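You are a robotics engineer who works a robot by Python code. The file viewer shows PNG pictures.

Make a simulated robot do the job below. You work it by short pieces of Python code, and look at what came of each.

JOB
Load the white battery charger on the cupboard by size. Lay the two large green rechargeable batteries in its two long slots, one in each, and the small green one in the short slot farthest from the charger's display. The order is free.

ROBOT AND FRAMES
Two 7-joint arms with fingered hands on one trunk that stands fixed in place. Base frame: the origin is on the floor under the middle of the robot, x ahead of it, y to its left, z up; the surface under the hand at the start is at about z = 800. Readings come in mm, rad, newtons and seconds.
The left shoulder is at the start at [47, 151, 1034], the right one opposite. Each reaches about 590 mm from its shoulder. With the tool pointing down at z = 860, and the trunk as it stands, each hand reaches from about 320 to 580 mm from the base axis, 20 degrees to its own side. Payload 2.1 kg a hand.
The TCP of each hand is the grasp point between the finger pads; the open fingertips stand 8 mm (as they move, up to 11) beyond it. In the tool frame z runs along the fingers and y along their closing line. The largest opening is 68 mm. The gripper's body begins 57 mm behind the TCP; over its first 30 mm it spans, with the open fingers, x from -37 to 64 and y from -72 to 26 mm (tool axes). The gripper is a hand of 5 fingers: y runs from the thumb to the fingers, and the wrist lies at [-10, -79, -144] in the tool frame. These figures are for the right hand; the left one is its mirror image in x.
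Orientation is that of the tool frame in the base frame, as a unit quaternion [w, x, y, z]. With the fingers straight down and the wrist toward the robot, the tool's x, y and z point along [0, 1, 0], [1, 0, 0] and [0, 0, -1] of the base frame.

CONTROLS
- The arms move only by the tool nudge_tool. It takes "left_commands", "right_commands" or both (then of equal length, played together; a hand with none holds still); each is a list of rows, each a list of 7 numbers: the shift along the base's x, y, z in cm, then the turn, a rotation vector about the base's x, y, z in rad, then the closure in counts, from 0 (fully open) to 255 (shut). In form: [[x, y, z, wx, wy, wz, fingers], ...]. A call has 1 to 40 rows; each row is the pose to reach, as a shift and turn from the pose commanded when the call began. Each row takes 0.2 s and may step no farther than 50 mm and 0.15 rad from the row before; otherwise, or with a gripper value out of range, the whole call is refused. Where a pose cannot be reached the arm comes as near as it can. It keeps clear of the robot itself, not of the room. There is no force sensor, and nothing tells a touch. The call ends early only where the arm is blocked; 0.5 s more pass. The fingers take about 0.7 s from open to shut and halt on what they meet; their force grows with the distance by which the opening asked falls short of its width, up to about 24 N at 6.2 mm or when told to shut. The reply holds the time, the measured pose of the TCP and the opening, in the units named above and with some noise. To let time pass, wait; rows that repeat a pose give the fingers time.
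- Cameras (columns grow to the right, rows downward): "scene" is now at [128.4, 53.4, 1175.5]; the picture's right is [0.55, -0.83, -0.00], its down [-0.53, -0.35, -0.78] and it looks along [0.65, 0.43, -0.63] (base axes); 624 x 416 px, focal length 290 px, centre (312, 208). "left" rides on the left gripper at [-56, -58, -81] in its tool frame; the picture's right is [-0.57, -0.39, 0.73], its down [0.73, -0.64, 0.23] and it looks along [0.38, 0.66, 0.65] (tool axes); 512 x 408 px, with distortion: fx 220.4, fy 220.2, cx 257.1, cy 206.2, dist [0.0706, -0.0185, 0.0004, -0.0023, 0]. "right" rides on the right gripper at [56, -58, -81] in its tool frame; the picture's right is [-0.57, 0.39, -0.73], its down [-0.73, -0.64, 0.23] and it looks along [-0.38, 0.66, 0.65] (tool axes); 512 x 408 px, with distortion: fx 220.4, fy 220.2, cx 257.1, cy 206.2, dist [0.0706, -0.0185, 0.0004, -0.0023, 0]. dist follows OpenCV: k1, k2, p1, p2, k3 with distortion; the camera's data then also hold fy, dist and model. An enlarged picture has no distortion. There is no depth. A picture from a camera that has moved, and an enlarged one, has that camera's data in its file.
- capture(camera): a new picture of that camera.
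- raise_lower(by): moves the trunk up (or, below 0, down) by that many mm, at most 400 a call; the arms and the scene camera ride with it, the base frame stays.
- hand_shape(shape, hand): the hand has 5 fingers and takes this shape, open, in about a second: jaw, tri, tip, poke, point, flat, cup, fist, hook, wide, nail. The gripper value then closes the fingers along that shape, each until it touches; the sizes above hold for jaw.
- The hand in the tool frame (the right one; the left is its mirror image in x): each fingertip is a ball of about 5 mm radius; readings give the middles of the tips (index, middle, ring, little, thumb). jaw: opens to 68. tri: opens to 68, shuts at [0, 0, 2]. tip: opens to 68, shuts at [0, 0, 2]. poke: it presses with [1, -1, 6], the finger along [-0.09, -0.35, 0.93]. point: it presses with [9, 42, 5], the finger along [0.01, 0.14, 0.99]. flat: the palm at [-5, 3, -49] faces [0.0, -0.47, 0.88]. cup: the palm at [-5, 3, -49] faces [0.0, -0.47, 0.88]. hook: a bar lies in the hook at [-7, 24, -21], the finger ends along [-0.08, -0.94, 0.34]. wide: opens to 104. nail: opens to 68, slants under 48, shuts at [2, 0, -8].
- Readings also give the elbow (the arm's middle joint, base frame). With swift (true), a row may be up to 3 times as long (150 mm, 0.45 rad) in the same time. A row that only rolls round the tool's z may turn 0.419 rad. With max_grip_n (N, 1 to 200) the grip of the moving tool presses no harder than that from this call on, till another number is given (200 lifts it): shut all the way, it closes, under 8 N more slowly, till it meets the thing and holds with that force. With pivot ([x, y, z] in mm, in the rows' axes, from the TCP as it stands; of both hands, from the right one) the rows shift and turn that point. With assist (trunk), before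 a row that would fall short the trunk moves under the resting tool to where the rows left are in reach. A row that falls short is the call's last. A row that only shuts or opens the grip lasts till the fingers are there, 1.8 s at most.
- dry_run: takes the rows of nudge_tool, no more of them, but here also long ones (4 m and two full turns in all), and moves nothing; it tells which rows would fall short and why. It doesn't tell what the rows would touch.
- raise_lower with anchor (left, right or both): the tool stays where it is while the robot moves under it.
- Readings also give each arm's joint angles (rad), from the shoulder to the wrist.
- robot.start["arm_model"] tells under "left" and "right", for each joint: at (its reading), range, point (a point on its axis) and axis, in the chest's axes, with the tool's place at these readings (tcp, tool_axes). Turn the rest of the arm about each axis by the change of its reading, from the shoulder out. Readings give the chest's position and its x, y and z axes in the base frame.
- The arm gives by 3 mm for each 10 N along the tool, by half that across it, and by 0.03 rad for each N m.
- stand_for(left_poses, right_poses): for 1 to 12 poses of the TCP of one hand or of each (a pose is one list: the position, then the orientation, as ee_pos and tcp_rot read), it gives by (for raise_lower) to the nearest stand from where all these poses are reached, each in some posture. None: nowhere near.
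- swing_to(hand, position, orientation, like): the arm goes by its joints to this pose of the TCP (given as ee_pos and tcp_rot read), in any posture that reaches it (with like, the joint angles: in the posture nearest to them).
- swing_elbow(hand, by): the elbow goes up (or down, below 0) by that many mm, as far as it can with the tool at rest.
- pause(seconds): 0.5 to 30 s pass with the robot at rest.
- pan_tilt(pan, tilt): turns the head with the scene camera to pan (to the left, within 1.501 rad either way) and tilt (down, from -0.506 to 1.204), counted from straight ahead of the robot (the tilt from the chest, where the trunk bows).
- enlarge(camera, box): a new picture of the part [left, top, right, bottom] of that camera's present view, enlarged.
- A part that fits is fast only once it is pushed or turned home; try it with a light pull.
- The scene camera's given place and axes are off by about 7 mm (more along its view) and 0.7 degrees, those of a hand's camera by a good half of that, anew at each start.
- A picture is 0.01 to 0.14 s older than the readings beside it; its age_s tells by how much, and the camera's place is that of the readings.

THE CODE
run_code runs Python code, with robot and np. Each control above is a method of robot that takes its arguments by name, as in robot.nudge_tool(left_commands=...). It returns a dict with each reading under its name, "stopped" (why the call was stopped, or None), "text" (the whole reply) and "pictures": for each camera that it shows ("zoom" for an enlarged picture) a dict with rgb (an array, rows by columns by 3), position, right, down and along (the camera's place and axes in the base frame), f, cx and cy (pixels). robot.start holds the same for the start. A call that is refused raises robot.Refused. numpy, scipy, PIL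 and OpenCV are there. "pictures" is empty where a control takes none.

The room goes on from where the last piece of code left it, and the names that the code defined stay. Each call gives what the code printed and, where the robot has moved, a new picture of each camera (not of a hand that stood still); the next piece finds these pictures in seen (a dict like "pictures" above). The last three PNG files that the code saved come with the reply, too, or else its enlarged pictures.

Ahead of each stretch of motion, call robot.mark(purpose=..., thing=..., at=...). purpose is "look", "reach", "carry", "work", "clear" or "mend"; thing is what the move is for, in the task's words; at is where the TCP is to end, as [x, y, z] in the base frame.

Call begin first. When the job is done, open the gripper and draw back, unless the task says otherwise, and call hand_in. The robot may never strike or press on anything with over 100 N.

Request:
begin()

```text
The code runs in /workdir/runs/start0.
time: 0.0
left_ee_pos: [233.0, 343.7, 1072.8]
left_tcp_rot: [-0.001, 0.707, 0.707, -0.001]
left_opening: 67.8
left_shape: jaw
left_fingertips: [[-3.7, 38.1, 1.6], [7.5, 38.9, 3.0], [18.6, 38.9, 0.5], [27.5, 36.4, -12.6], [-0.5, -38.6, 0.9]]
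left_joint angles: [-0.138, 1.492, 1.337, 1.868, 1.653, -1.995, 0.239]
left_elbow: [54.6, 372.1, 1040.7]
right_ee_pos: [344.5, 44.5, 1110.8]
right_tcp_rot: [0.0, 0.708, 0.707, 0.0]
right_opening: 67.6
right_shape: jaw
right_fingertips: [[3.7, 38.6, 2.3], [-6.6, 38.6, 2.8], [-18.0, 38.3, 0.0], [-27.5, 36.9, -12.1], [-0.2, -39.2, 1.3]]
right_joint angles: [2.33, 0.103, -1.335, 1.372, -1.628, 1.798, -1.878]
right_elbow: [219.5, -149.7, 1172.7]
trunk travel left (down, up): [-275.0, 629.0]
chest position: [30.4, 2.9, 1035.3]
chest axes: [[0.9922, -0.0003, -0.1247], [0.0, 1.0, -0.0022], [0.1247, 0.0022, 0.9922]]
head pan, tilt: [0.585, 0.679]
at 0 s; pictures: scene, right, left
```

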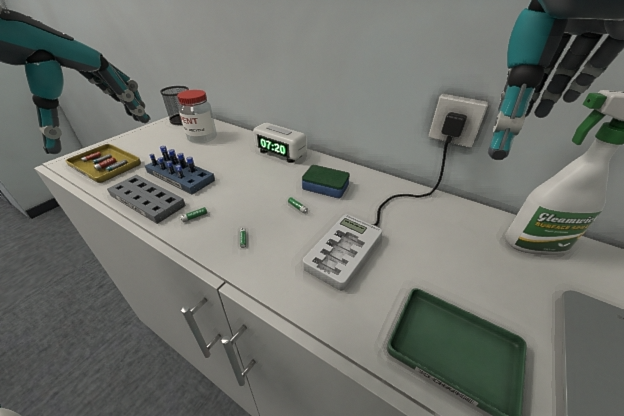

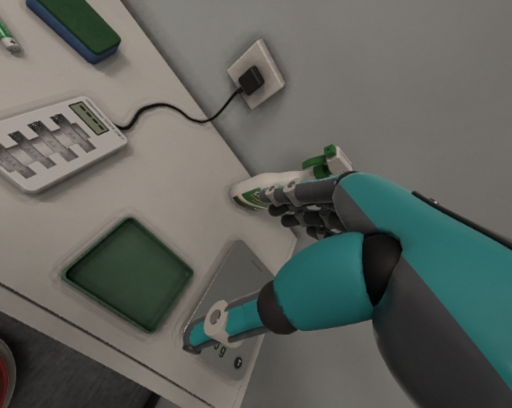

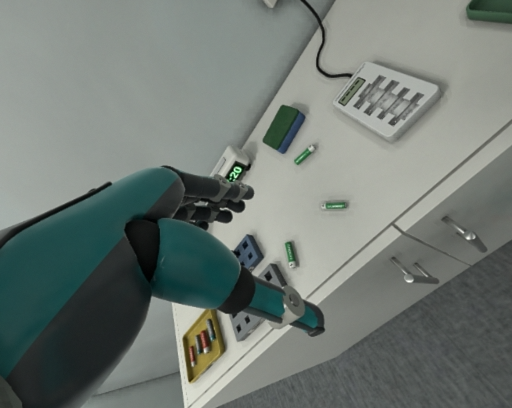

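```python
import numpy as np, cv2
from PIL import Image
print(robot.start.keys())
P=robot.start['pictures']
for k,v in P.items():
    print(k,{a:(b if a!='rgb' else b.shape) for a,b in v.items()})
print(robot.start['arm_model'])
z1=robot.enlarge(camera='scene',box=[290,200,394,300])['pictures']['zoom']
z2=robot.enlarge(camera='scene',box=[170,175,320,275])['pictures']['zoom']
z3=robot.enlarge(camera='left',box=[325,50,445,150])['pictures']['zoom']
for z in (z1,z2,z3): print({a:(b if a!='rgb' else b.shape) for a,b in z.items()})
```

```text
dict_keys(['stopped', 'text', 'time', 'left_ee_pos', 'left_tcp_rot', 'left_opening', 'left_shape', 'left_fingertips', 'left_joint angles', 'left_elbow', 'right_ee_pos', 'right_tcp_rot', 'right_opening', 'right_shape', 'right_fingertips', 'right_joint angles', 'right_elbow', 'trunk travel left (down, up)', 'chest position', 'chest axes', 'head pan, tilt', 'pictures', 'arm_model'])
scene {'position': array([ 128.4,   53.4, 1175.5]), 'right': array([ 5.514e-01, -8.342e-01, -1.000e-04]), 'down': array([-0.5266, -0.348 , -0.7756]), 'along': array([ 0.647 ,  0.4277, -0.6312]), 'f': 290.3, 'cx': 312.0, 'cy': 208.0, 'age_s': 0.11, 'rgb': (416, 624, 3)}
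right {'position': array([ 285.6,   98.9, 1190.2]), 'right': array([ 0.3859, -0.5666,  0.7281]), 'down': array([-0.6418, -0.7318, -0.2293]), 'along': array([ 0.6627, -0.3788, -0.6461]), 'f': 220.4, 'cx': 257.1, 'cy': 206.2, 'fy': 220.2, 'dist': array([ 0.0706, -0.0185,  0.0004, -0.0023,  0.    ]), 'model': 'radial', 'age_s': 0.124, 'rgb': (408, 512, 3)}
left {'position': array([ 174. ,  288.8, 1153.1]), 'right': array([-0.3867, -0.5668, -0.7275]), 'down': array([-0.6407,  0.7325, -0.23  ]), 'along': array([ 0.6633,  0.3772, -0.6463]), 'f': 220.4, 'cx': 257.1, 'cy': 206.2, 'fy': 220.2, 'dist': array([ 0.0706, -0.0185,  0.0004, -0.0023,  0.    ]), 'model': 'radial', 'age_s': 0.11, 'rgb': (408, 512, 3)}
{'left': {'at': [-0.13771, 1.49191, 1.33779, 1.8668, 1.65195, -1.99509, 0.23894], 'range': [[-1.15192, 2.96706], [-0.40143, 2.56563], [-2.56563, 2.56563], [0.03491, 2.51327], [-2.86234, 2.86234], [-2.00713, 2.00713], [-3.00197, 3.00197]], 'point': [[16.2, 89.4, 0.1], [16.2, 148.5, 0.2], [15.5, 213.9, -4.7], [22.9, 368.2, 7.3], [47.6, 378.8, 71.2], [95.1, 348.7, 196.2], [133.5, 348.8, 156.9]], 'axis': [[0.0003, -1.0, -0.0022], [0.991, 0.0006, -0.1337], [0.0108, -0.9971, 0.0758], [0.9335, -0.0171, -0.3583], [-0.3461, 0.2194, -0.9122], [-0.1696, -0.9709, -0.1692], [-0.6985, -0.0027, 0.7156]], 'slides': [False, False, False, False, False, False, False], 'tcp': [192.0, 339.3, 63.6], 'tool_axes': [[0.0002, 1.0, 0.0039], [0.9919, -0.0007, 0.1271], [0.1272, 0.0039, -0.9919]]}, 'right': {'at': [2.33071, 0.10263, -1.33483, 1.37253, -1.62769, 1.79821, -1.87745], 'range': [[-1.15192, 2.96706], [-0.40143, 2.56563], [-2.56563, 2.56563], [0.03491, 2.51327], [-2.86234, 2.86234], [-2.00713, 2.00713], [-3.00197, 3.00197]], 'point': [[16.3, -94.0, -0.3], [16.3, -153.2, -0.4], [63.4, -160.0, 44.6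], [170.9, -151.3, 155.8], [192.7, -98.9, 195.6], [200.0, 28.2, 246.5], [238.4, 28.3, 207.1]], 'axis': [[0.0003, -1.0, -0.0022], [0.6915, 0.0018, -0.7224], [0.7186, -0.1038, 0.6876], [-0.6896, -0.2342, 0.6853], [0.0533, 0.9272, 0.3706], [-0.6818, 0.305, -0.6649], [0.6988, 0.0027, -0.7153]], 'slides': [False, False, False, False, False, False, False], 'tcp': [296.9, 38.6, 113.9], 'tool_axes': [[0.0005, 1.0, 0.0042], [0.9918, -0.001, 0.1276], [0.1276, 0.0041, -0.9918]]}}
{'position': array([ 128.4,   53.4, 1175.5]), 'right': array([ 5.514e-01, -8.342e-01, -1.000e-04]), 'down': array([-0.5266, -0.348 , -0.7756]), 'along': array([ 0.647 ,  0.4277, -0.6312]), 'f': 1207.8, 'cx': 187.2, 'cy': 33.3, 'age_s': 0.11, 'rgb': (416, 624, 3)}
{'position': array([ 128.4,   53.4, 1175.5]), 'right': array([ 5.514e-01, -8.342e-01, -1.000e-04]), 'down': array([-0.5266, -0.348 , -0.7756]), 'along': array([ 0.647 ,  0.4277, -0.6312]), 'f': 1207.8, 'cx': 590.7, 'cy': 137.3, 'age_s': 0.11, 'rgb': (416, 624, 3)}
{'position': array([ 174. ,  288.8, 1153.1]), 'right': array([-0.3867, -0.5668, -0.7275]), 'down': array([-0.6407,  0.7325, -0.23  ]), 'along': array([ 0.6633,  0.3772, -0.6463]), 'f': 927.8, 'cx': -265.1, 'cy': 638.1, 'age_s': 0.11, 'rgb': (410, 512, 3)}
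at 0 s; pictures: 002_zoom.png, 003_zoom.png, 004_zoom.png
```

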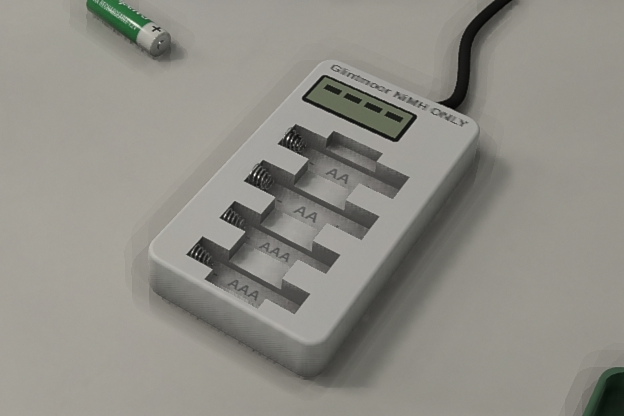

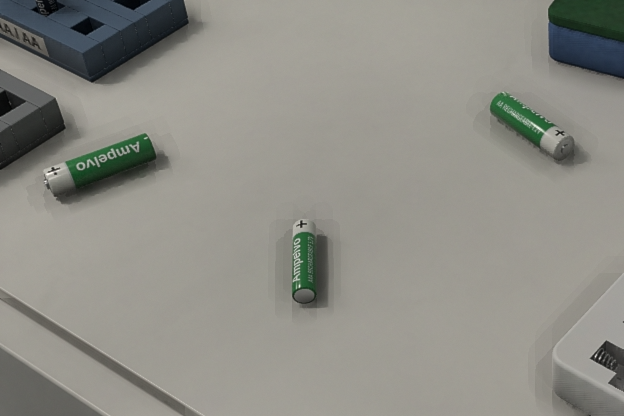

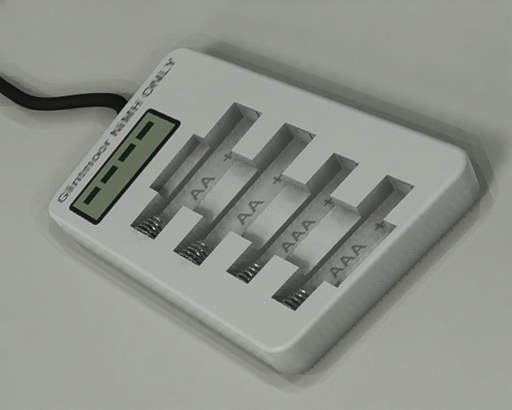

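```python
import pickle
Z={}
def enl(name,cam,box):
    z=robot.enlarge(camera=cam,box=box)['pictures']['zoom']; Z[name]=z
    print(name,{a:(b if a!='rgb' else b.shape) for a,b in z.items() if a in('f','cx','cy','rgb')})
    return z
Z['s1']=z1;Z['s2']=z2;Z['l1']=z3
enl('s3','scene',[295,218,391,282])
enl('l2','left',[345,68,429,135])
enl('r1','right',[0,90,135,198])
```

```text
s3 {'f': 1887.2, 'cx': 110.5, 'cy': -65.0, 'rgb': (416, 624, 3)}
l2 {'f': 1378.6, 'cx': -532.2, 'cy': 840.5, 'rgb': (410, 512, 3)}
r1 {'f': 863.6, 'cx': 959.1, 'cy': 440.3, 'rgb': (410, 512, 3)}
at 0 s; pictures: 005_zoom.png, 006_zoom.png, 007_zoom.png
```

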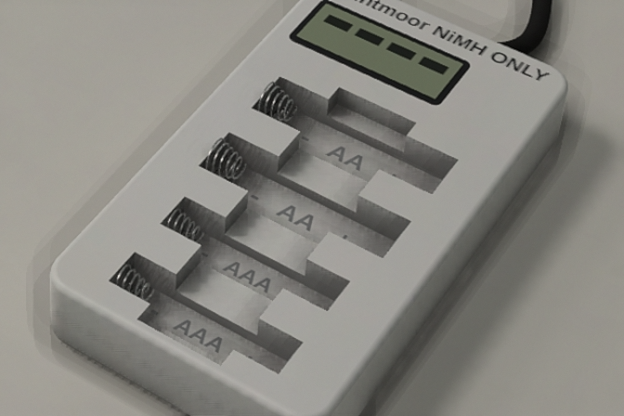

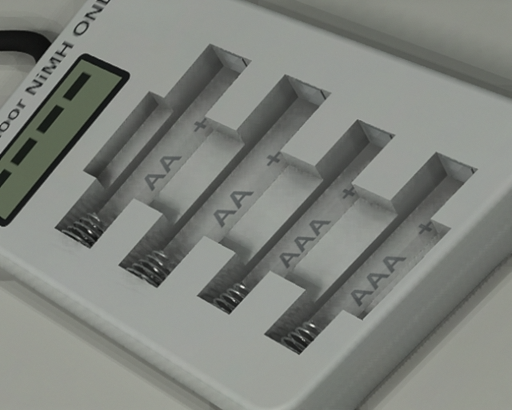

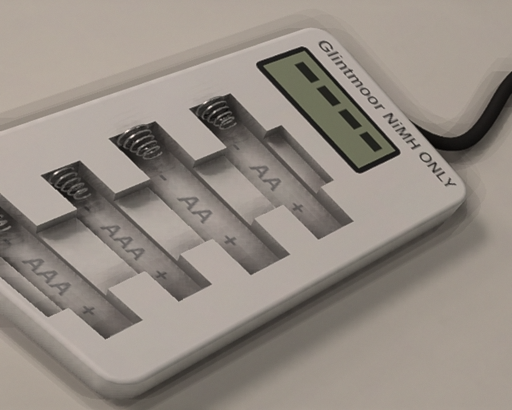

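```python
def ray(p,uv):
    u,v=uv
    if 'dist' in p and p.get('dist') is not None and np.any(p['dist']):
        K=np.array([[p['f'],0,p['cx']],[0,p.get('fy',p['f']),p['cy']],[0,0,1]])
        x,y=cv2.undistortPoints(np.array([[[u,v]]],float),K,np.array(p['dist']))[0,0]
    else:
        x=(u-p['cx'])/p['f'];y=(v-p['cy'])/p['f']
    d=p['along']+x*p['right']+y*p['down']
    return np.array(p['position'],float),d/np.linalg.norm(d)
def tri(obs):
    A=np.zeros((3,3));b=np.zeros(3);R=[]
    for p,uv in obs:
        o,d=ray(p,uv);M=np.eye(3)-np.outer(d,d);A+=M;b+=M@o;R.append((M,o))
    X=np.linalg.solve(A,b)
    return X,[float(np.linalg.norm(M@(X-o))) for M,o in R]
def onz(p,uv,z):
    o,d=ray(p,uv);return o+d*(z-o[2])/d[2]
def proj(p,X):
    X=np.atleast_2d(np.array(X,float))-p['position']
    c=np.stack([X@p['right'],X@p['down'],X@p['along']],1)
    if 'dist' in p and p.get('dist') is not None and np.any(p['dist']):
        K=np.array([[p['f'],0,p['cx']],[0,p.get('fy',p['f']),p['cy']],[0,0,1]])
        return cv2.projectPoints(c,np.zeros(3),np.zeros(3),K,np.array(p['dist']))[0][:,0]
    return np.stack([p['cx']+p['f']*c[:,0]/c[:,2],p['cy']+p['f']*c[:,1]/c[:,2]],1)
np.set_printoptions(precision=2,suppress=True,linewidth=160)
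C={ # name: scene s3, left l2, right r1
'1sf':[(279,77),(54,228),(230,93)],'1sn':[(252,107),(91,249),(190,107)],'1pf':[(459,159),(211,44),(354,223)],'1pn':[(434,194),(251,60),(318,239)],
'2sf':[(228,132),(119,264),(152,121)],'2sn':[(199,165),(158,287),(108,136)],'2pf':[(411,221),(286,74),(289,256)],'2pn':[(385,258),(331,92),(250,274)],
'3sf':[(184,196),(197,295),(79,160)],'3sn':[(161,223),(229,315),(41,173)],'3pf':[(350,281),(360,119),(211,285)],'3pn':[(328,311),(395,134),(180,302)],
'4sf':[(134,252),(264,334),None],'4sn':[(109,281),(299,354),None],'4pf':[(303,342),(438,151),(142,320)],'4pn':[(279,374),(477,168),(105,338)]}
for k,v in C.items():
    obs=[(Z[n],uv) for n,uv in zip(('s3','l2','r1'),v) if uv]
    X,r=tri(obs)
    X2=tri(obs[1:])[0] if len(obs)==3 else None
    print(k,X,np.array(r),X2)
enl('l3','left',[275,130,375,210])
enl('l4','left',[260,195,360,275])
enl('s4','scene',[170,190,266,254])
```

```text
1sf [466.79 219.13 828.88] [6.07 3.95 2.71] [466.14 218.39 835.19]
1sn [452.63 219.5  828.55] [5.71 3.55 2.97] [452.07 218.82 834.66]
1pf [465.59 165.05 828.12] [5.6  3.62 2.29] [465.52 164.62 833.17]
1pn [451.23 165.62 828.13] [5.71 3.89 2.37] [450.63 165.54 834.38]
2sf [439.97 219.61 829.83] [5.67 3.96 2.32] [439.35 219.   836.24]
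2sn [426.34 220.16 829.02] [5.63 3.74 2.74] [425.82 219.57 835.57]
2pf [439.28 165.88 828.39] [5.52 3.86 1.94] [439.21 165.58 833.83]
2pn [425.24 166.33 828.1 ] [5.5  3.91 2.16] [424.83 166.33 834.42]
3sf [415.05 217.5  828.89] [5.52 3.94 2.13] [414.85 216.88 835.06]
3sn [404.7  218.04 828.02] [5.36 3.76 2.35] [404.45 217.51 834.4 ]
3pf [413.62 169.51 828.28] [5.27 3.69 1.96] [413.74 169.24 833.68]
3pn [403.29 169.72 827.7 ] [5.46 3.99 1.77] [403.54 169.44 833.29]
4sf [391.03 217.42 829.47] [4.58 4.58] None
4sn [380.47 217.65 828.93] [4.58 4.58] None
4pf [391.37 170.13 828.14] [5.23 3.81 1.82] [391.64 169.93 833.74]
4pn [380.64 170.54 827.89] [5.35 4.06 1.74] [380.9  170.47 833.99]
l3 {'f': 1135.8, 'cx': -89.4, 'cy': 389.9, 'rgb': (410, 512, 3)}
l4 {'f': 1134.6, 'cx': -13.5, 'cy': 57.6, 'rgb': (410, 512, 3)}
s4 {'f': 1887.2, 'cx': 923.0, 'cy': 117.0, 'rgb': (416, 624, 3)}
at 0 s; pictures: 008_zoom.png, 009_zoom.png, 010_zoom.png
```

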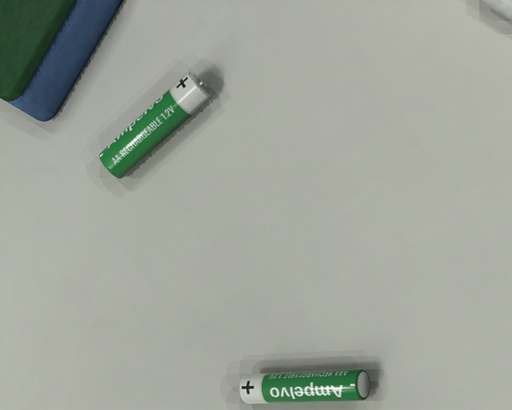

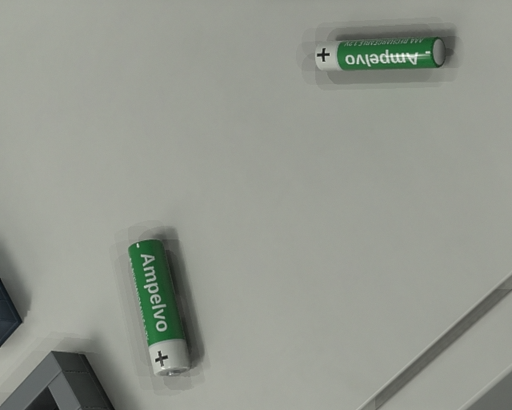

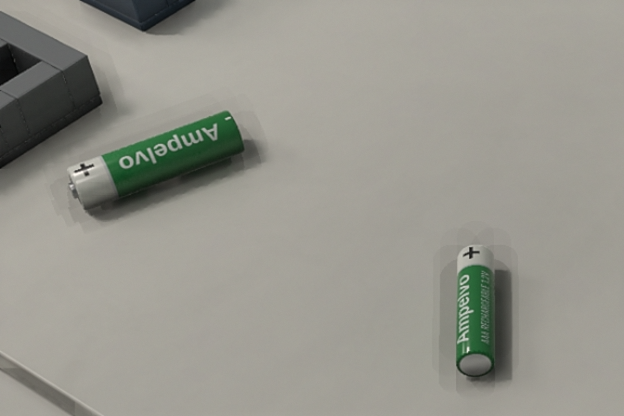

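```python
enl('s5','scene',[55,125,220,235])
enl('s6','scene',[0,10,225,160])
enl('s7','scene',[420,0,624,170])
```

```text
s5 {'f': 1098.0, 'cx': 971.9, 'cy': 313.9, 'rgb': (416, 624, 3)}
s6 {'f': 805.2, 'cx': 865.3, 'cy': 549.1, 'rgb': (416, 624, 3)}
s7 {'f': 710.5, 'cx': -139.5, 'cy': 509.0, 'rgb': (416, 624, 3)}
at 0 s; pictures: 011_zoom.png, 012_zoom.png, 013_zoom.png
```

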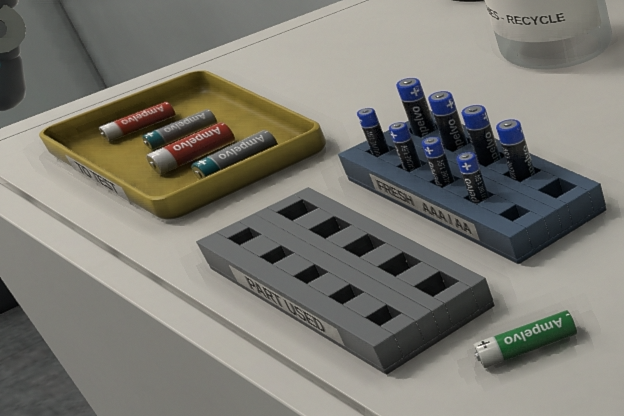

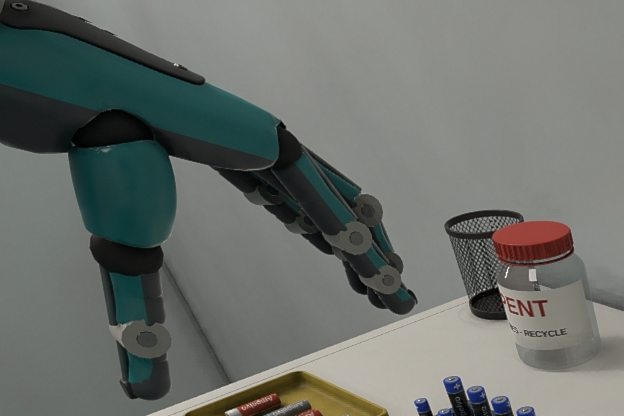

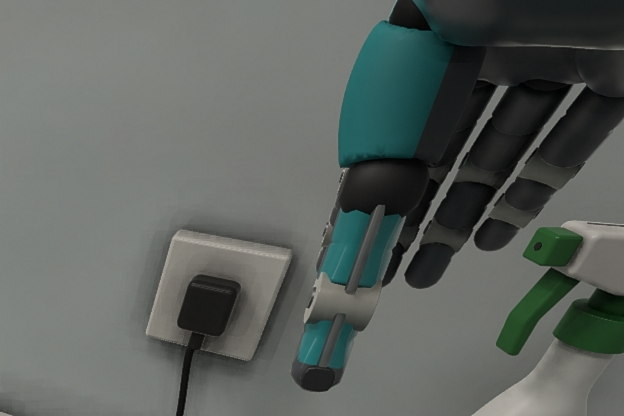

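```python
def show(p,box=None,s=3,name='a.png',pts=None,grid=True,gain=1.0,lines=None):
    im=p['rgb'] if isinstance(p,dict) else p
    if box is None: box=[0,0,im.shape[1],im.shape[0]]
    l,t,r,b=box
    c=im[t:b,l:r].astype(np.float32)*gain
    c=np.clip(cv2.resize(c,None,fx=s,fy=s,interpolation=cv2.INTER_CUBIC),0,255).astype(np.uint8).copy()
    f=lambda u,v:(int(round((u-l+0.5)*s-0.5)),int(round((v-t+0.5)*s-0.5)))
    if grid:
        st=10 if s>=4 else (20 if s>=2 else 50)
        for u in range((l//st+1)*st,r,st):
            x=f(u,0)[0];cv2.line(c,(x,0),(x,6),(255,255,0),1)
            if (u//st)%2==0: cv2.putText(c,str(u),(x-12,18),0,0.4,(255,255,0),1)
        for v in range((t//st+1)*st,b,st):
            y=f(0,v)[1];cv2.line(c,(0,y),(6,y),(255,255,0),1)
            if (v//st)%2==0: cv2.putText(c,str(v),(8,y+4),0,0.4,(255,255,0),1)
    if pts is not None:
        for u,v in pts: cv2.circle(c,f(u,v),2,(255,0,0),-1)
    if lines is not None:
        for L in lines:
            col=(255,0,0)
            if isinstance(L,tuple): L,col=L
            for a,b_ in zip(L[:-1],L[1:]): cv2.line(c,f(*a),f(*b_),col,1,cv2.LINE_AA)
    Image.fromarray(c).save(name)
enl('l5','left',[372,72,422,112])
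enl('r2','right',[0,112,70,168])
show(Z['l5'],s=2,name='a.png',gain=1.3)
show(Z['r2'],s=2,name='b.png',gain=1.3)
show(Z['s3'],box=[90,60,480,390],s=3,name='c.png',gain=1.3)
```

```text
l5 {'f': 2316.8, 'cx': -1168.3, 'cy': 1366.9, 'rgb': (410, 512, 3)}
r2 {'f': 1675.0, 'cx': 1848.8, 'cy': 683.7, 'rgb': (410, 512, 3)}
at 0 s; pictures: a.png, b.png, c.png
```

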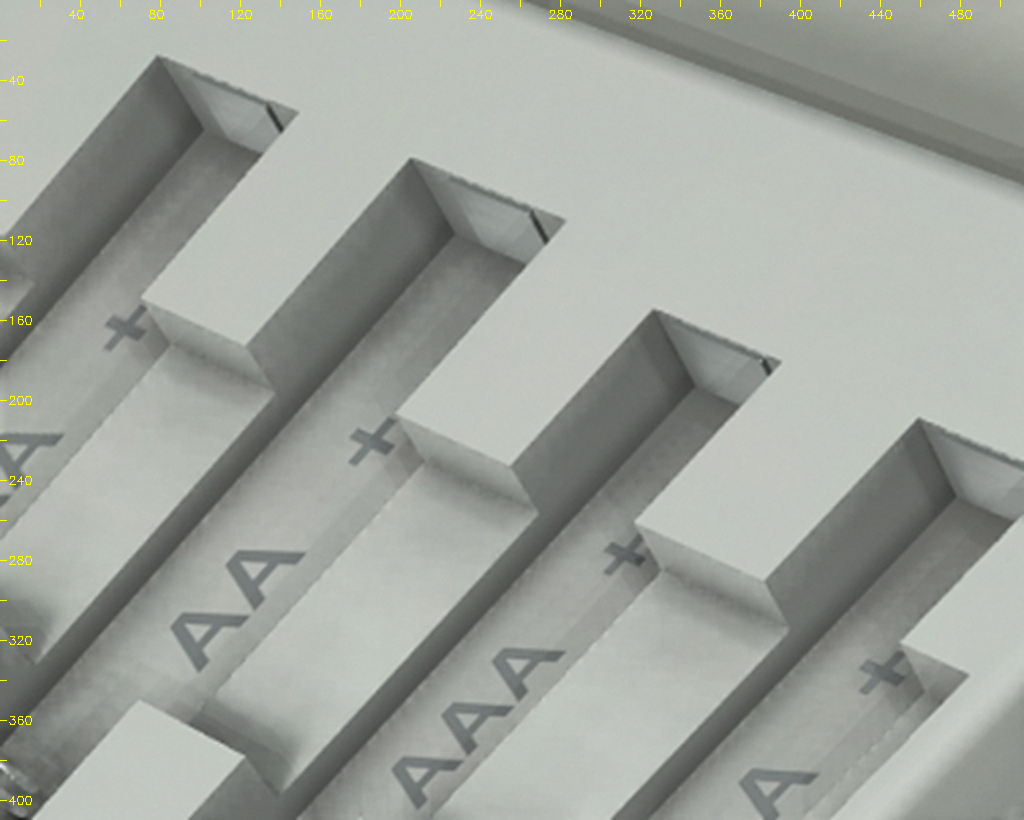

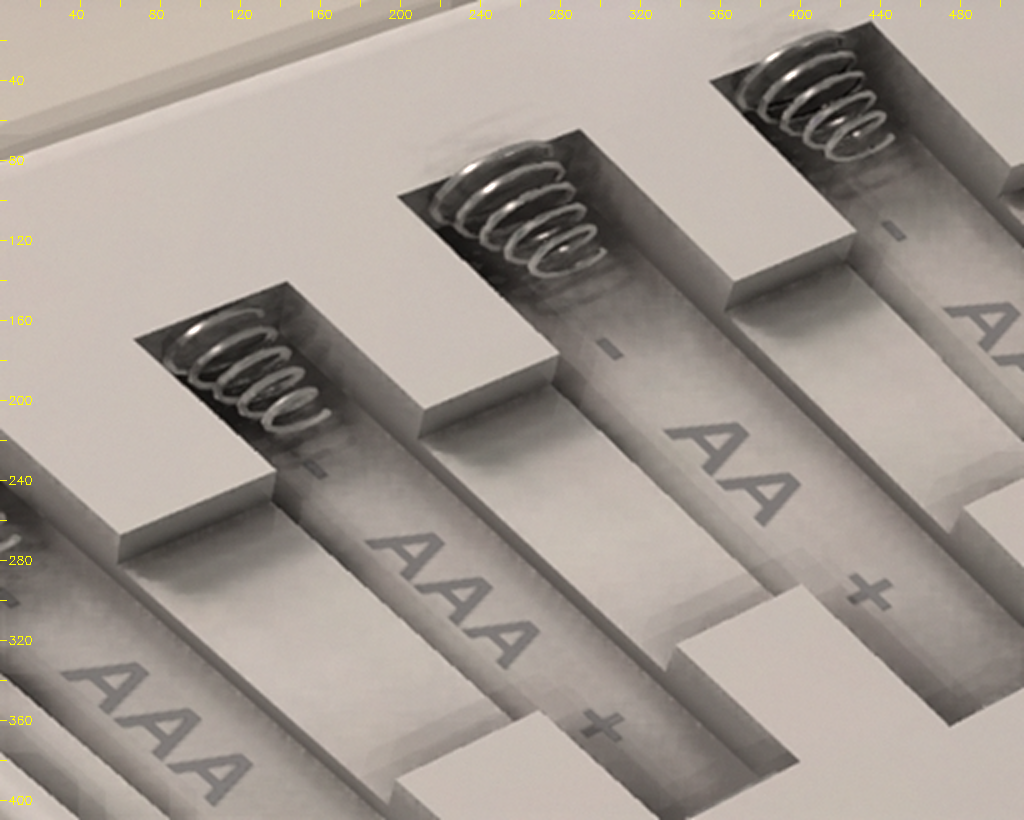

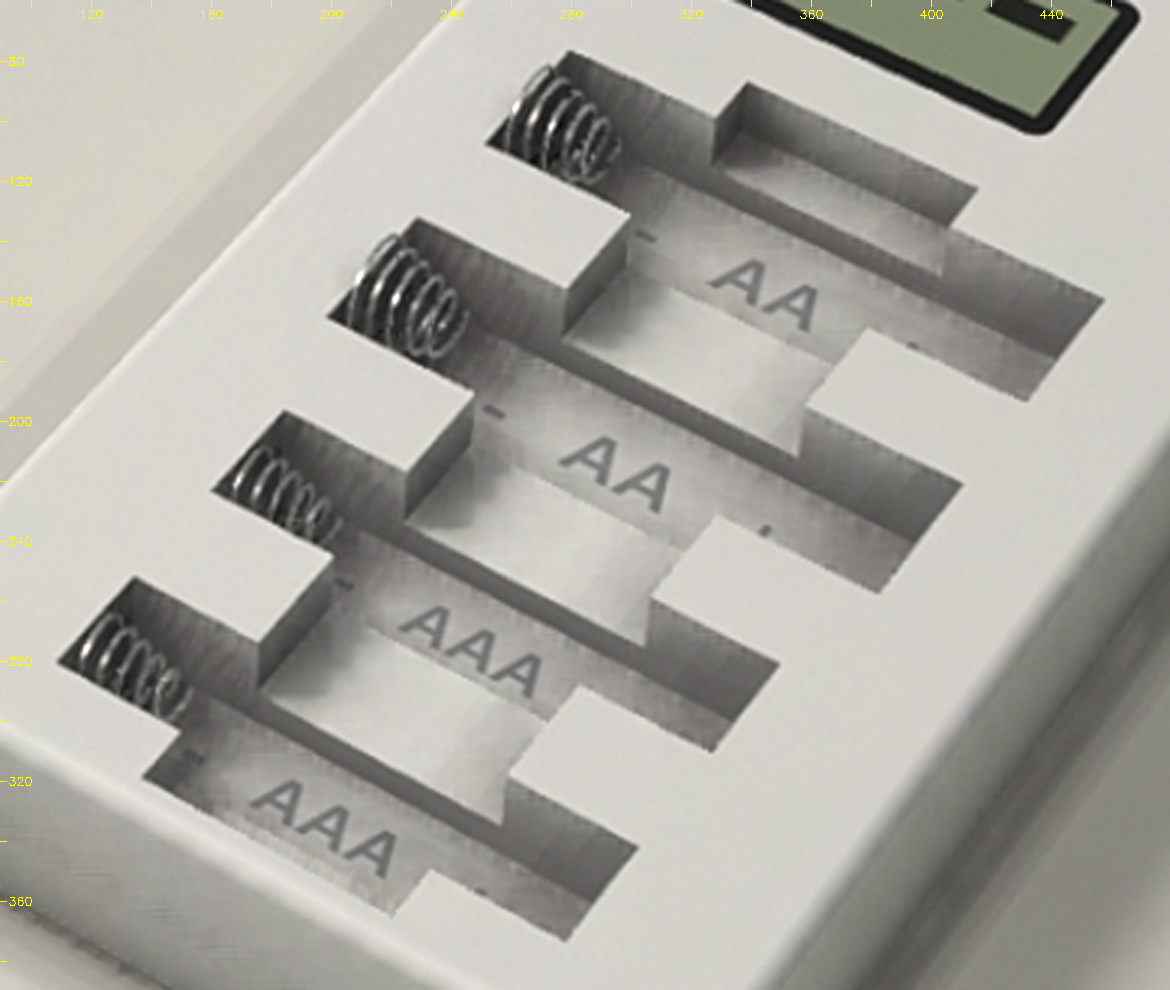

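```python
from scipy.spatial.transform import Rotation as Rot
from scipy.optimize import least_squares
from scipy.ndimage import map_coordinates, gaussian_filter
def camR(p):
    M=np.stack([p['right'],p['down'],p['along']],1).astype(float)
    U,_,Vt=np.linalg.svd(M);return U@Vt
def corr(p,e):
    # e: shift (mm) and rotvec (mrad) in the camera's own axes
    R=camR(p);R2=R@Rot.from_rotvec(np.array(e[3:])*1e-3).as_matrix()
    q=dict(p);q['position']=p['position']+R@np.array(e[:3]);q['right'],q['down'],q['along']=R2.T
    return q
G0=dict(u1=26.5,u3=-23.3,u4=-46.5,wA=14.8,wB=11.0,LA=55,LB=49,vB=0.5,c0=12,c1=-12,co1=6,co4=6,dc=6,dA=10,dB=10)
def model_pts(G):
    P={}
    us={1:G['u1'],2:0,3:G['u3'],4:G['u4']}
    for i in us:
        w=G['wA'] if i<3 else G['wB'];L=G['LA'] if i<3 else G['LB'];v0=0 if i<3 else G['vB'];d=G['dA'] if i<3 else G['dB']
        for e,v in (('s',v0+L/2),('p',v0-L/2),('cs',G['c0']),('cp',G['c1'])):
            for s,u in (('f',us[i]+w/2),('n',us[i]-w/2)):
                P[f'{i}{e}{s}']=np.array([u,v,0.])
                P[f'{i}{e}{s}_']=np.array([u,v,-(d if len(e)==1 else G['dc'])])
    for e,v in (('cs',G['c0']),('cp',G['c1'])):
        P['1'+e+'o']=np.array([us[1]+G['wA']/2+G['co1'],v,0.]);P['4'+e+'o']=np.array([us[4]-G['wB']/2-G['co4'],v,0.])
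    return P
def chT(c,X):
    return np.atleast_2d(X)@Rot.from_rotvec([0,0,c[3]]).as_matrix().T+np.array(c[:3])
def cv_(pts,off,s): return {k:(off[0]+(v[0]+.5)/s,off[1]+(v[1]+.5)/s) for k,v in pts.items()}
OB={}
OB['s3']=cv_({'1sf':(570,50),'1sn':(485,143),'1pf':(1105,299),'1pn':(1028,402),'1csf':(714,117),'1cso':(748,82),'1cpo':(978,188),'1cpf':(947,226),'1csf_':(711,165),'1cpf_':(941,278),
'1csn':(631,214),'2csf':(566,287),'2csf_':(564,336),'1cpn':(869,327),'2cpf':(805,404),'2cpf_':(799,456),'2sf':(416,217),'2sn':(326,316),'2pf':(963,484),'2pn':(879,594),
'2csn':(475,394),'3csf':(407,472),'3csf_':(406,521),'2cpn':(718,514),'3cpf':(650,596),'3cpf_':(646,647),'3sf':(283,409),'3sn':(211,490),'3pf':(780,663),'3pn':(712,752),
'3csn':(334,555),'4csf':(259,641),'4csf_':(259,688),'3cpn':(583,684),'4cpf':(509,775),'4cpf_':(504,826),'4sf':(134,576),'4sn':(57,662),'4pf':(639,846),'4pn':(566,941),
'4csn':(181,732),'4cso':(142,777),'4cpo':(392,916),'4cpn':(431,869)},(90,60),3)
OB['l5']=cv_({'1pf':(158,55),'1pn':(299,111),'1pf_':(203,130),'2pf':(411,157),'2pn':(567,220),'2pf_':(454,233),'3pf':(654,309),'3pn':(782,361),'3pf_':(694,386),'4pf':(919,418),'4pf_':(956,496),
'1cpn':(141,300),'2cpf':(246,346),'2cpf_':(275,393),'2cpn':(393,414),'3cpf':(511,467),'3cpf_':(538,514),'3cpn':(635,523),'4cpf':(765,581),'4cpf_':(789,629),'4cpn':(900,643),'4cpo':(969,674),'2csn':(139,700),'3csf':(245,755)},(0,0),2)
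OB['r2']=cv_({'1sf':(871,21),'1sn':(709,80),'2sf':(580,129),'2sn':(397,196),'3sf':(287,281),'3sn':(133,339),'1csn':(856,232),'2csf':(733,284),'2csf_':(727,309),'2csn':(559,354),'3csf':(423,411),'3csf_':(419,436),
'3csn':(276,470),'4csf':(119,536),'4csf_':(118,562),'2pn':(950,726),'2cpf':(963,510),'2cpn':(803,585),'3cpf':(677,646),'3cpn':(541,710),'4cpf':(396,778),'3pf':(799,761)},(0,0),2)
for n,i in (('l2',1),('r1',2)):
    OB[n]={k:(v[i][0]+.5,v[i][1]+.5) for k,v in C.items() if v[i]}
gk=list(G0)
def unpack(x): return {'s':x[0:6],'l':x[6:12],'r':x[12:18]},x[18:22],dict(zip(gk,x[22:22+len(gk)]))
def res(x):
    E,c,G=unpack(x);P=model_pts(G);r=[]
    for n,ob in OB.items():
        q=corr(Z[n],E[n[0]]);ks=list(ob)
        r.append(((proj(q,chT(c,np.array([P[k] for k in ks])))-np.array([ob[k] for k in ks]))/0.7).ravel())
    r.append(E['s']/np.array([3.5,3.5,5.5,7,7,7]));r.append(E['l']/np.array([2,2,3,4,4,4]));r.append(E['r']/np.array([2,2,3,4,4,4]))
    return np.concatenate(r)
x0=np.r_[np.zeros(18),432,193,830,0,[G0[k] for k in gk]]
s=least_squares(res,x0,loss='soft_l1')
E,ch,G=unpack(s.x);print(E,ch,np.degrees(ch[3]));print({k:round(v,2) for k,v in G.items()});print(np.sqrt(np.mean(s.fun**2)),np.abs(s.fun).max())
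cov=np.linalg.inv(s.jac.T@s.jac);print(np.sqrt(np.diag(cov)))
```

```text
{'s': array([ 2.08, -7.93, -4.51, -6.58,  5.18, -0.02]), 'l': array([ 0.48,  0.52, -2.69, -3.86,  4.46,  0.97]), 'r': array([-1.16, -0.47,  2.88, -9.96, -1.65, -2.67])} [432.71 190.33 829.07  -0.03] -1.7457050571389356
{'u1': np.float64(25.84), 'u3': np.float64(-23.91), 'u4': np.float64(-46.35), 'wA': np.float64(14.72), 'wB': np.float64(11.14), 'LA': np.float64(53.86), 'LB': np.float64(47.98), 'vB': np.float64(0.03), 'c0': np.float64(11.76), 'c1': np.float64(-11.76), 'co1': np.float64(5.62), 'co4': np.float64(5.61), 'dc': np.float64(6.08), 'dA': np.float64(9.56), 'dB': np.float64(9.65)}
0.9359783261799764 4.157182713324314
[2.55 2.65 2.85 2.62 4.01 3.06 1.73 2.06 2.83 3.3  3.03 2.91 2.15 1.75 3.24 4.22 3.92 3.21 4.93 1.9  6.76 0.   0.45 0.41 0.79 0.26 0.2  0.9  0.8  0.05 0.2
 0.2  0.25 0.14 0.14 0.23 0.22]
at 0 s; pictures: none, as the robot has not moved
```

```python
enl('sA','scene',[268,186,328,226]);enl('lA','left',[281,135,331,175])
enl('sB','scene',[164,195,224,235]);enl('lB','left',[267,234,317,274])
enl('sC','scene',[214,218,274,258]);enl('lC','left',[309,185,359,225])
enl('rA','right',[0,15,50,55])
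def pair(ns,name):
    ims=[Z[n]['rgb'][:410] for n in ns]
    Image.fromarray(np.concatenate([np.pad(i,((0,0),(0,640-i.shape[1]),(0,0))) for i in ims],1)).save(name)
pair(['sA','lA'],'a.png');pair(['sB','lB'],'b.png');pair(['sC','lC'],'c.png')
```

```text
sA {'f': 3019.5, 'cx': 457.6, 'cy': 228.8, 'rgb': (416, 624, 3)}
lA {'f': 2271.4, 'cx': -245.1, 'cy': 729.3, 'rgb': (410, 512, 3)}
sB {'f': 3019.5, 'cx': 1539.2, 'cy': 135.2, 'rgb': (416, 624, 3)}
lB {'f': 2267.0, 'cx': -101.7, 'cy': -284.5, 'rgb': (410, 512, 3)}
sC {'f': 3019.5, 'cx': 1019.2, 'cy': -104.0, 'rgb': (416, 624, 3)}
lC {'f': 2262.6, 'cx': -527.4, 'cy': 217.1, 'rgb': (410, 512, 3)}
rA {'f': 2373.7, 'cx': 2587.8, 'cy': 1934.0, 'rgb': (410, 512, 3)}
at 0 s; pictures: a.png, b.png, c.png
```

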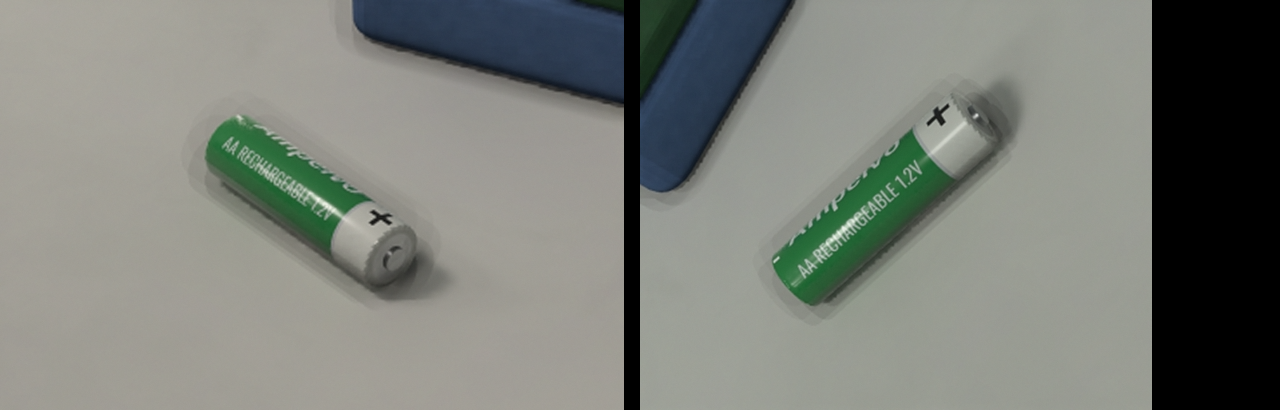

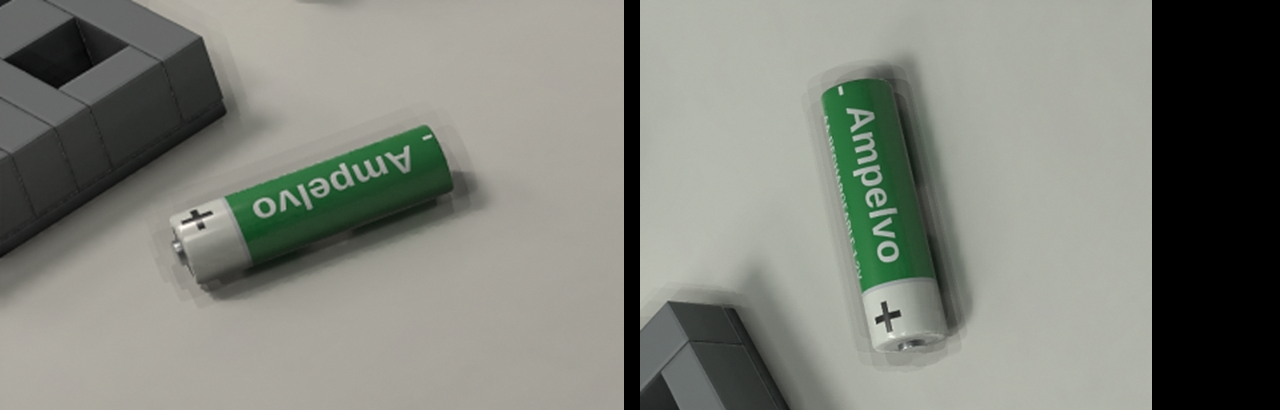

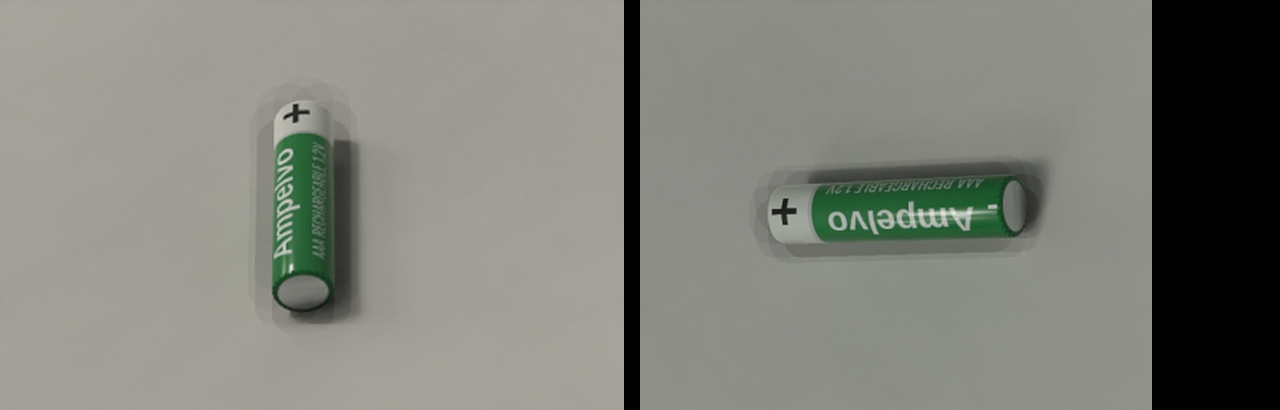

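```python
TH=np.linspace(0,2*np.pi,48,endpoint=False);DIRS=np.stack([np.cos(TH),np.sin(TH)],1)
def green_hull(p,seed=None,thr=0.45,box=None):
    im=p['rgb'].astype(np.float32)
    im=cv2.resize(im,None,fx=3,fy=3,interpolation=cv2.INTER_CUBIC)
    g=(im[...,1]-0.5*(im[...,0]+im[...,2]))/(im.sum(2)/3+15)
    m=(g>0.2).astype(np.uint8)
    if box is not None:
        mm=np.zeros_like(m);mm[box[1]*3:box[3]*3,box[0]*3:box[2]*3]=1;m*=mm
    m=cv2.morphologyEx(m,cv2.MORPH_OPEN,np.ones((3,3),np.uint8))
    n,lab,st,cen=cv2.connectedComponentsWithStats(cv2.dilate(m,np.ones((9,9),np.uint8)))
    if seed is None: seed=(im.shape[1]/6,im.shape[0]/6)
    i=1+np.argmin([np.linalg.norm(cen[j]/3-seed)+(1e4 if st[j,4]<3000 else 0) for j in range(1,n)])
    ys,xs=np.nonzero((lab==i)&(m>0));pts=(np.stack([xs,ys],1)+0.5)/3
    return cv2.convexHull(pts.astype(np.float32))[:,0].astype(float)
PH=np.linspace(0,2*np.pi,120,endpoint=False)
def cyl_vis(q,m0,a,r,Lg):
    a=a/np.linalg.norm(a);e1=np.cross(a,[0.1,0.2,1.]);e1/=np.linalg.norm(e1);e2=np.cross(a,e1)
    w=q['position']-m0;wx,wy=w@e1,w@e2;ph0=np.arctan2(wy,wx);h=np.arccos(r/np.hypot(wx,wy))
    ph=ph0+np.linspace(-h,h,60);N=np.outer(np.cos(ph),e1)+np.outer(np.sin(ph),e2)
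    Nf=np.outer(np.cos(PH),e1)+np.outer(np.sin(PH),e2)
    b=0.5
    pts=[m0+a*b+r*N,m0+a*Lg+r*N]
    if w@a<0: pts+= [m0+a*b+r*Nf,m0+(r-b)*Nf]
    else: pts+=[m0+(r-b)*N]
    return proj(q,np.concatenate(pts))
def supp(pts): return (pts@DIRS.T).max(0)
H={n:green_hull(Z[n]) for n in ('sA','lA','sB','lB','sC','lC')}
def bax(b): return np.array([np.cos(b[2]),np.sin(b[2]),0])
# plus-end picks: (nub top centre)
NUB={'sA':(394.5,259.5),'lA':(976.5-640,115.5)}
nx=22+len(gk)
def res2(x):
    r=[res(x[:nx])];E,c,G=unpack(x);y=x[nx:];zt,rA,LgA,rB,LgB=y[:5]
    for j,b in enumerate('ABC'):
        bb=y[5+3*j:8+3*j];rr,Lg=(rA,LgA) if j<2 else (rB,LgB)
        for cam in 'sl':
            q=corr(Z[cam+b],E[cam]);r.append((supp(cyl_vis(q,np.array([bb[0],bb[1],zt+rr]),bax(bb),rr,Lg))-supp(H[cam+b]))/2.0)
    r.append([(zt-800)/6])
    return np.concatenate(r)
x1=np.r_[s.x,803,7.1,39,5.2,35, 475,335,-1.7, 375,385,2.7, 340,275,0.9]
s2=least_squares(res2,x1,loss='soft_l1')
E,ch,G=unpack(s2.x);print(E,ch,np.degrees(ch[3]));print({k:round(float(v),2) for k,v in G.items()});print(s2.x[nx:],np.degrees(s2.x[nx+7::3]));print(np.sqrt(np.mean(s2.fun**2)),np.abs(s2.fun).max())
cov=np.linalg.inv(s2.jac.T@s2.jac);print(np.sqrt(np.diag(cov)))
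y=s2.x[nx:]
for n,uv in NUB.items():
    o,d=ray(corr(Z[n],E[n[0]]),uv);m0=np.array([y[5],y[6],y[0]+y[1]]);a=bax(y[5:8])
    t=np.linalg.lstsq(np.stack([a,-d],1),o-m0,rcond=None);print(n,t[0],t[1])
# spring tips
for nm,ob in {'sp2':[('r2',(283,126)),('s3',(90+440/3,60+325/3))],'sp1':[('r2',(428,67)),('s3',(90+596/3,60+155/3))],'sp3':[('r2',(149,205)),('s3',(90+318/3,60+523/3))]}.items():
    X,r=tri([(corr(Z[n],E[n[0]]),uv) for n,uv in ob]);print(nm,Rot.from_rotvec([0,0,-ch[3]]).apply(X-ch[:3]),r)
```

```text
code8:19: RuntimeWarning: invalid value encountered in arccos
  w=q['position']-m0;wx,wy=w@e1,w@e2;ph0=np.arctan2(wy,wx);h=np.arccos(r/np.hypot(wx,wy))
{'s': array([ 1.91, -7.4 , -4.88, -6.08,  8.97,  0.08]), 'l': array([ 1.33,  1.32, -1.76, -3.09,  0.92, -0.69]), 'r': array([ -0.39,  -0.83,   3.93, -10.1 ,   1.19,  -1.38])} [436.8  190.31 824.85  -0.03] -1.7803968459867792
{'u1': 26.21, 'u3': -24.24, 'u4': -46.99, 'wA': 14.94, 'wB': 11.3, 'LA': 54.46, 'LB': 48.51, 'vB': 0.01, 'c0': 11.87, 'c1': -11.92, 'co1': 5.68, 'co4': 5.68, 'dc': 6.14, 'dA': 9.64, 'dB': 9.72}
[803.11   6.74  37.89   4.97  33.75 510.07 352.01  -1.82 389.55 471.73   2.76 359.41 343.23   0.76] [-104.16  158.36   43.5 ]
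0.8995972105462485 4.213746595650849
[2.22 2.27 2.72 1.63 3.24 2.5  1.96 2.25 2.48 3.05 2.27 2.64 1.83 1.85 2.8  4.13 3.56 2.92 3.69 2.   4.95 0.   0.34 0.31 0.59 0.2  0.15 0.68 0.61 0.05 0.16
 0.16 0.24 0.13 0.13 0.2  0.19 5.2  0.11 0.5  0.1  0.48 4.5  3.06 0.01 3.38 4.2  0.01 3.02 2.81 0.01]
sA [ 49.93 581.86] [0.01]
lA [ 49.09 473.97] [0.07]
sp2 [ 0.3  20.07 -3.32] [0.12405670095964012, 0.12405670095965857]
sp1 [27.13 20.4  -4.25] [0.18876503417196452, 0.18876503417200638]
sp3 [-23.8   17.08  -5.01] [0.20320648576230005, 0.20320648576215075]
at 0 s; pictures: none, as the robot has not moved
```

```python
R0=np.array([[0,1,0],[1,0,0],[0,0,-1.]]).T
def Rz(d): return Rot.from_rotvec([0,0,np.radians(d)]).as_matrix()
def toolR(yaw,pitch=0,roll=0):
    # pitch: about the pinch axis (tool y), roll: about tool x
    return Rz(yaw)@R0@Rot.from_rotvec([np.radians(roll),0,0]).as_matrix()@Rot.from_rotvec([0,np.radians(pitch),0]).as_matrix()
def quat(R):
    q=Rot.from_matrix(R).as_quat();return [float(q[3]),float(q[0]),float(q[1]),float(q[2])]
def q2R(q): return Rot.from_quat([q[1],q[2],q[3],q[0]]).as_matrix()
def pose(p,R): return [float(v) for v in p]+quat(R)
tests={'A-14':((506,328,806),-14),'B-112':((368,483,806),-112),'B68':((368,483,806),68),'C133':((376,359,805),133.5),'C-46':((376,359,805),-46.5),
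's1_0':((465,190,822),-2),'s2_0':((438,190,822),-2),'s4_0':((391,192,822),-2),'s1_180':((465,190,822),178),'s2_180':((438,190,822),178),'s4_180':((391,192,822),178)}
for k,(p,yaw) in tests.items():
    out=[]
    for h in ('left','right'):
        try:
            r=robot.stand_for(**{h+'_poses':[pose(p,toolR(yaw))]});out.append(r['text'])
        except Exception as e: out.append(repr(e))
    print(k,out)
print(r)
```

```text
A-14 ['by: None', 'by: None']
B-112 ['by: None', 'by: None']
B68 ['by: -100.0', 'by: None']
C133 ['by: -100.0', 'by: None']
C-46 ['by: -100.0', 'by: None']
s1_0 ['by: -100.0', 'by: None']
s2_0 ['by: 0.0', 'by: None']
s4_0 ['by: 0.0', 'by: None']
s1_180 ['by: None', 'by: None']
s2_180 ['by: None', 'by: None']
s4_180 ['by: None', 'by: None']
{'stopped': None, 'text': 'by: None', 'by': None, 'pictures': {}}
at 0 s; pictures: scene
```

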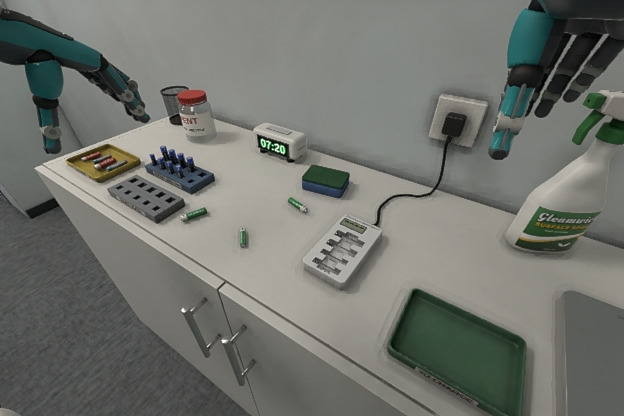

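```python
AM=robot.start['arm_model']
def fk_chest(h,q,full=False):
    m=AM[h];R=np.eye(3);t=np.zeros(3);pts=[];axs=[]
    for i in range(7):
        a=np.array(m['axis'][i]);a=a/np.linalg.norm(a);p=np.array(m['point'][i])
        pts.append(R@p+t);axs.append(R@a)
        Ri=Rot.from_rotvec(a*(q[i]-m['at'][i])).as_matrix()
        t=R@(p-Ri@p)+t;R=R@Ri
    T=np.array(m['tool_axes']).T;U,_,Vt=np.linalg.svd(T);T=U@Vt
    out=(R@np.array(m['tcp'])+t,R@T)
    return out+(np.array(pts),np.array(axs)) if full else out
def chest(rd):
    M=np.array(rd['chest axes']).T;U,_,Vt=np.linalg.svd(M);return np.array(rd['chest position']),U@Vt
def fk(h,q,cs,full=False):
    o=fk_chest(h,q,True);c,M=cs
    r=(M@o[0]+c,M@o[1],o[2]@M.T+c,o[3]@M.T)
    return r if full else r[:2]
cs0=chest(robot.start)
for h in ('left','right'):
    p,R,pts,axs=fk(h,robot.start[h+'_joint angles'],cs0,True);print(p,robot.start[h+'_ee_pos'],quat(R));print(pts);print('wrist in tool',R.T@(pts[5]-p),R.T@axs[6])
def ik(h,p,R,cs,q0,it=60,margin=0.03):
    lo=np.array(AM[h]['range'])[:,0]+margin;hi=np.array(AM[h]['range'])[:,1]-margin
    q=np.clip(np.array(q0,float),lo,hi)
    for _ in range(it):
        P_,R_,pts,axs=fk(h,q,cs,True)
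        e=np.r_[p-P_,200*Rot.from_matrix(R@R_.T).as_rotvec()]
        if np.linalg.norm(e)<0.2: break
        J=np.r_[np.cross(axs,P_-pts).T,200*axs.T];free=np.ones(7,bool)
        for _2 in range(3):
            Jf=J*free;dq=Jf.T@np.linalg.solve(Jf@Jf.T+30*np.eye(6),e)
            bad=((q<=lo+1e-9)&(dq<0))|((q>=hi-1e-9)&(dq>0))
            if not bad.any():break
            free&=~bad
        dq*=min(1,0.4/max(1e-9,np.abs(dq).max()));q=np.clip(q+dq,lo,hi)
    return q,np.linalg.norm(e)
def sf(p,yaw,pitch=0,roll=0,h='left'): return robot.stand_for(**{h+'_poses':[pose(p,toolR(yaw,pitch,roll))]})['by']
for z in (806,):
    print([(x,sf((x,190,z),0)) for x in range(420,620,10)])
print([(x,sf((x,328,806),-14)) for x in range(440,520,10)])
print([(r,sf((506,328,806),-14,0,r)) for r in (-20,-15,-10,-5,5,10,15,20)])
print(toolR(0,0,10)[:,2],toolR(0,10,0)[:,2])
```

```text
[ 228.85  341.98 1073.5 ] [233.0, 343.7, 1072.8] [-0.0003471768004270605, 0.7078918134746366, 0.7063196900639763, 0.0012471214005791767]
[[  46.49   92.3  1033.18]
 [  46.5   151.4  1033.15]
 [  45.2   216.79 1028.24]
 [  54.06  371.11 1038.88]
 [  86.61  381.75 1099.16]
 [ 149.43  351.74 1217.22]
 [ 182.58  351.72 1173.4 ]]
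wrist in tool [   9.9   -79.26 -143.81] [-0.  -0.6 -0.8]
[ 339.44   41.52 1111.08] [344.5, 44.5, 1110.8] [0.00012030765118524842, 0.7075920404066003, 0.7066193715848039, 0.0015979926125751689]
[[  46.53  -91.11 1033.18]
 [  46.52 -150.31 1033.21]
 [  98.89 -157.04 1071.96]
 [ 219.49 -148.19 1168.78]
 [ 246.16  -95.74 1205.43]
 [ 259.89   31.44 1254.79]
 [ 293.06   31.43 1210.89]]
wrist in tool [  -9.89  -79.18 -143.92] [0.  0.6 0.8]
[(420, 0.0), (430, 0.0), (440, 0.0), (450, 0.0), (460, -100.0), (470, -100.0), (480, -100.0), (490, -100.0), (500, -100.0), (510, -100.0), (520, -100.0), (530, -100.0), (540, None), (550, None), (560, None), (570, None), (580, None), (590, None), (600, None), (610, None)]
[(440, -100.0), (450, -100.0), (460, -100.0), (470, -100.0), (480, -100.0), (490, None), (500, None), (510, None)]
[(-20, -200.0), (-15, -200.0), (-10, None), (-5, None), (5, None), (10, None), (15, None), (20, None)]
[-0.17  0.   -0.98] [ 0.    0.17 -0.98]
at 0 s; pictures: scene
```

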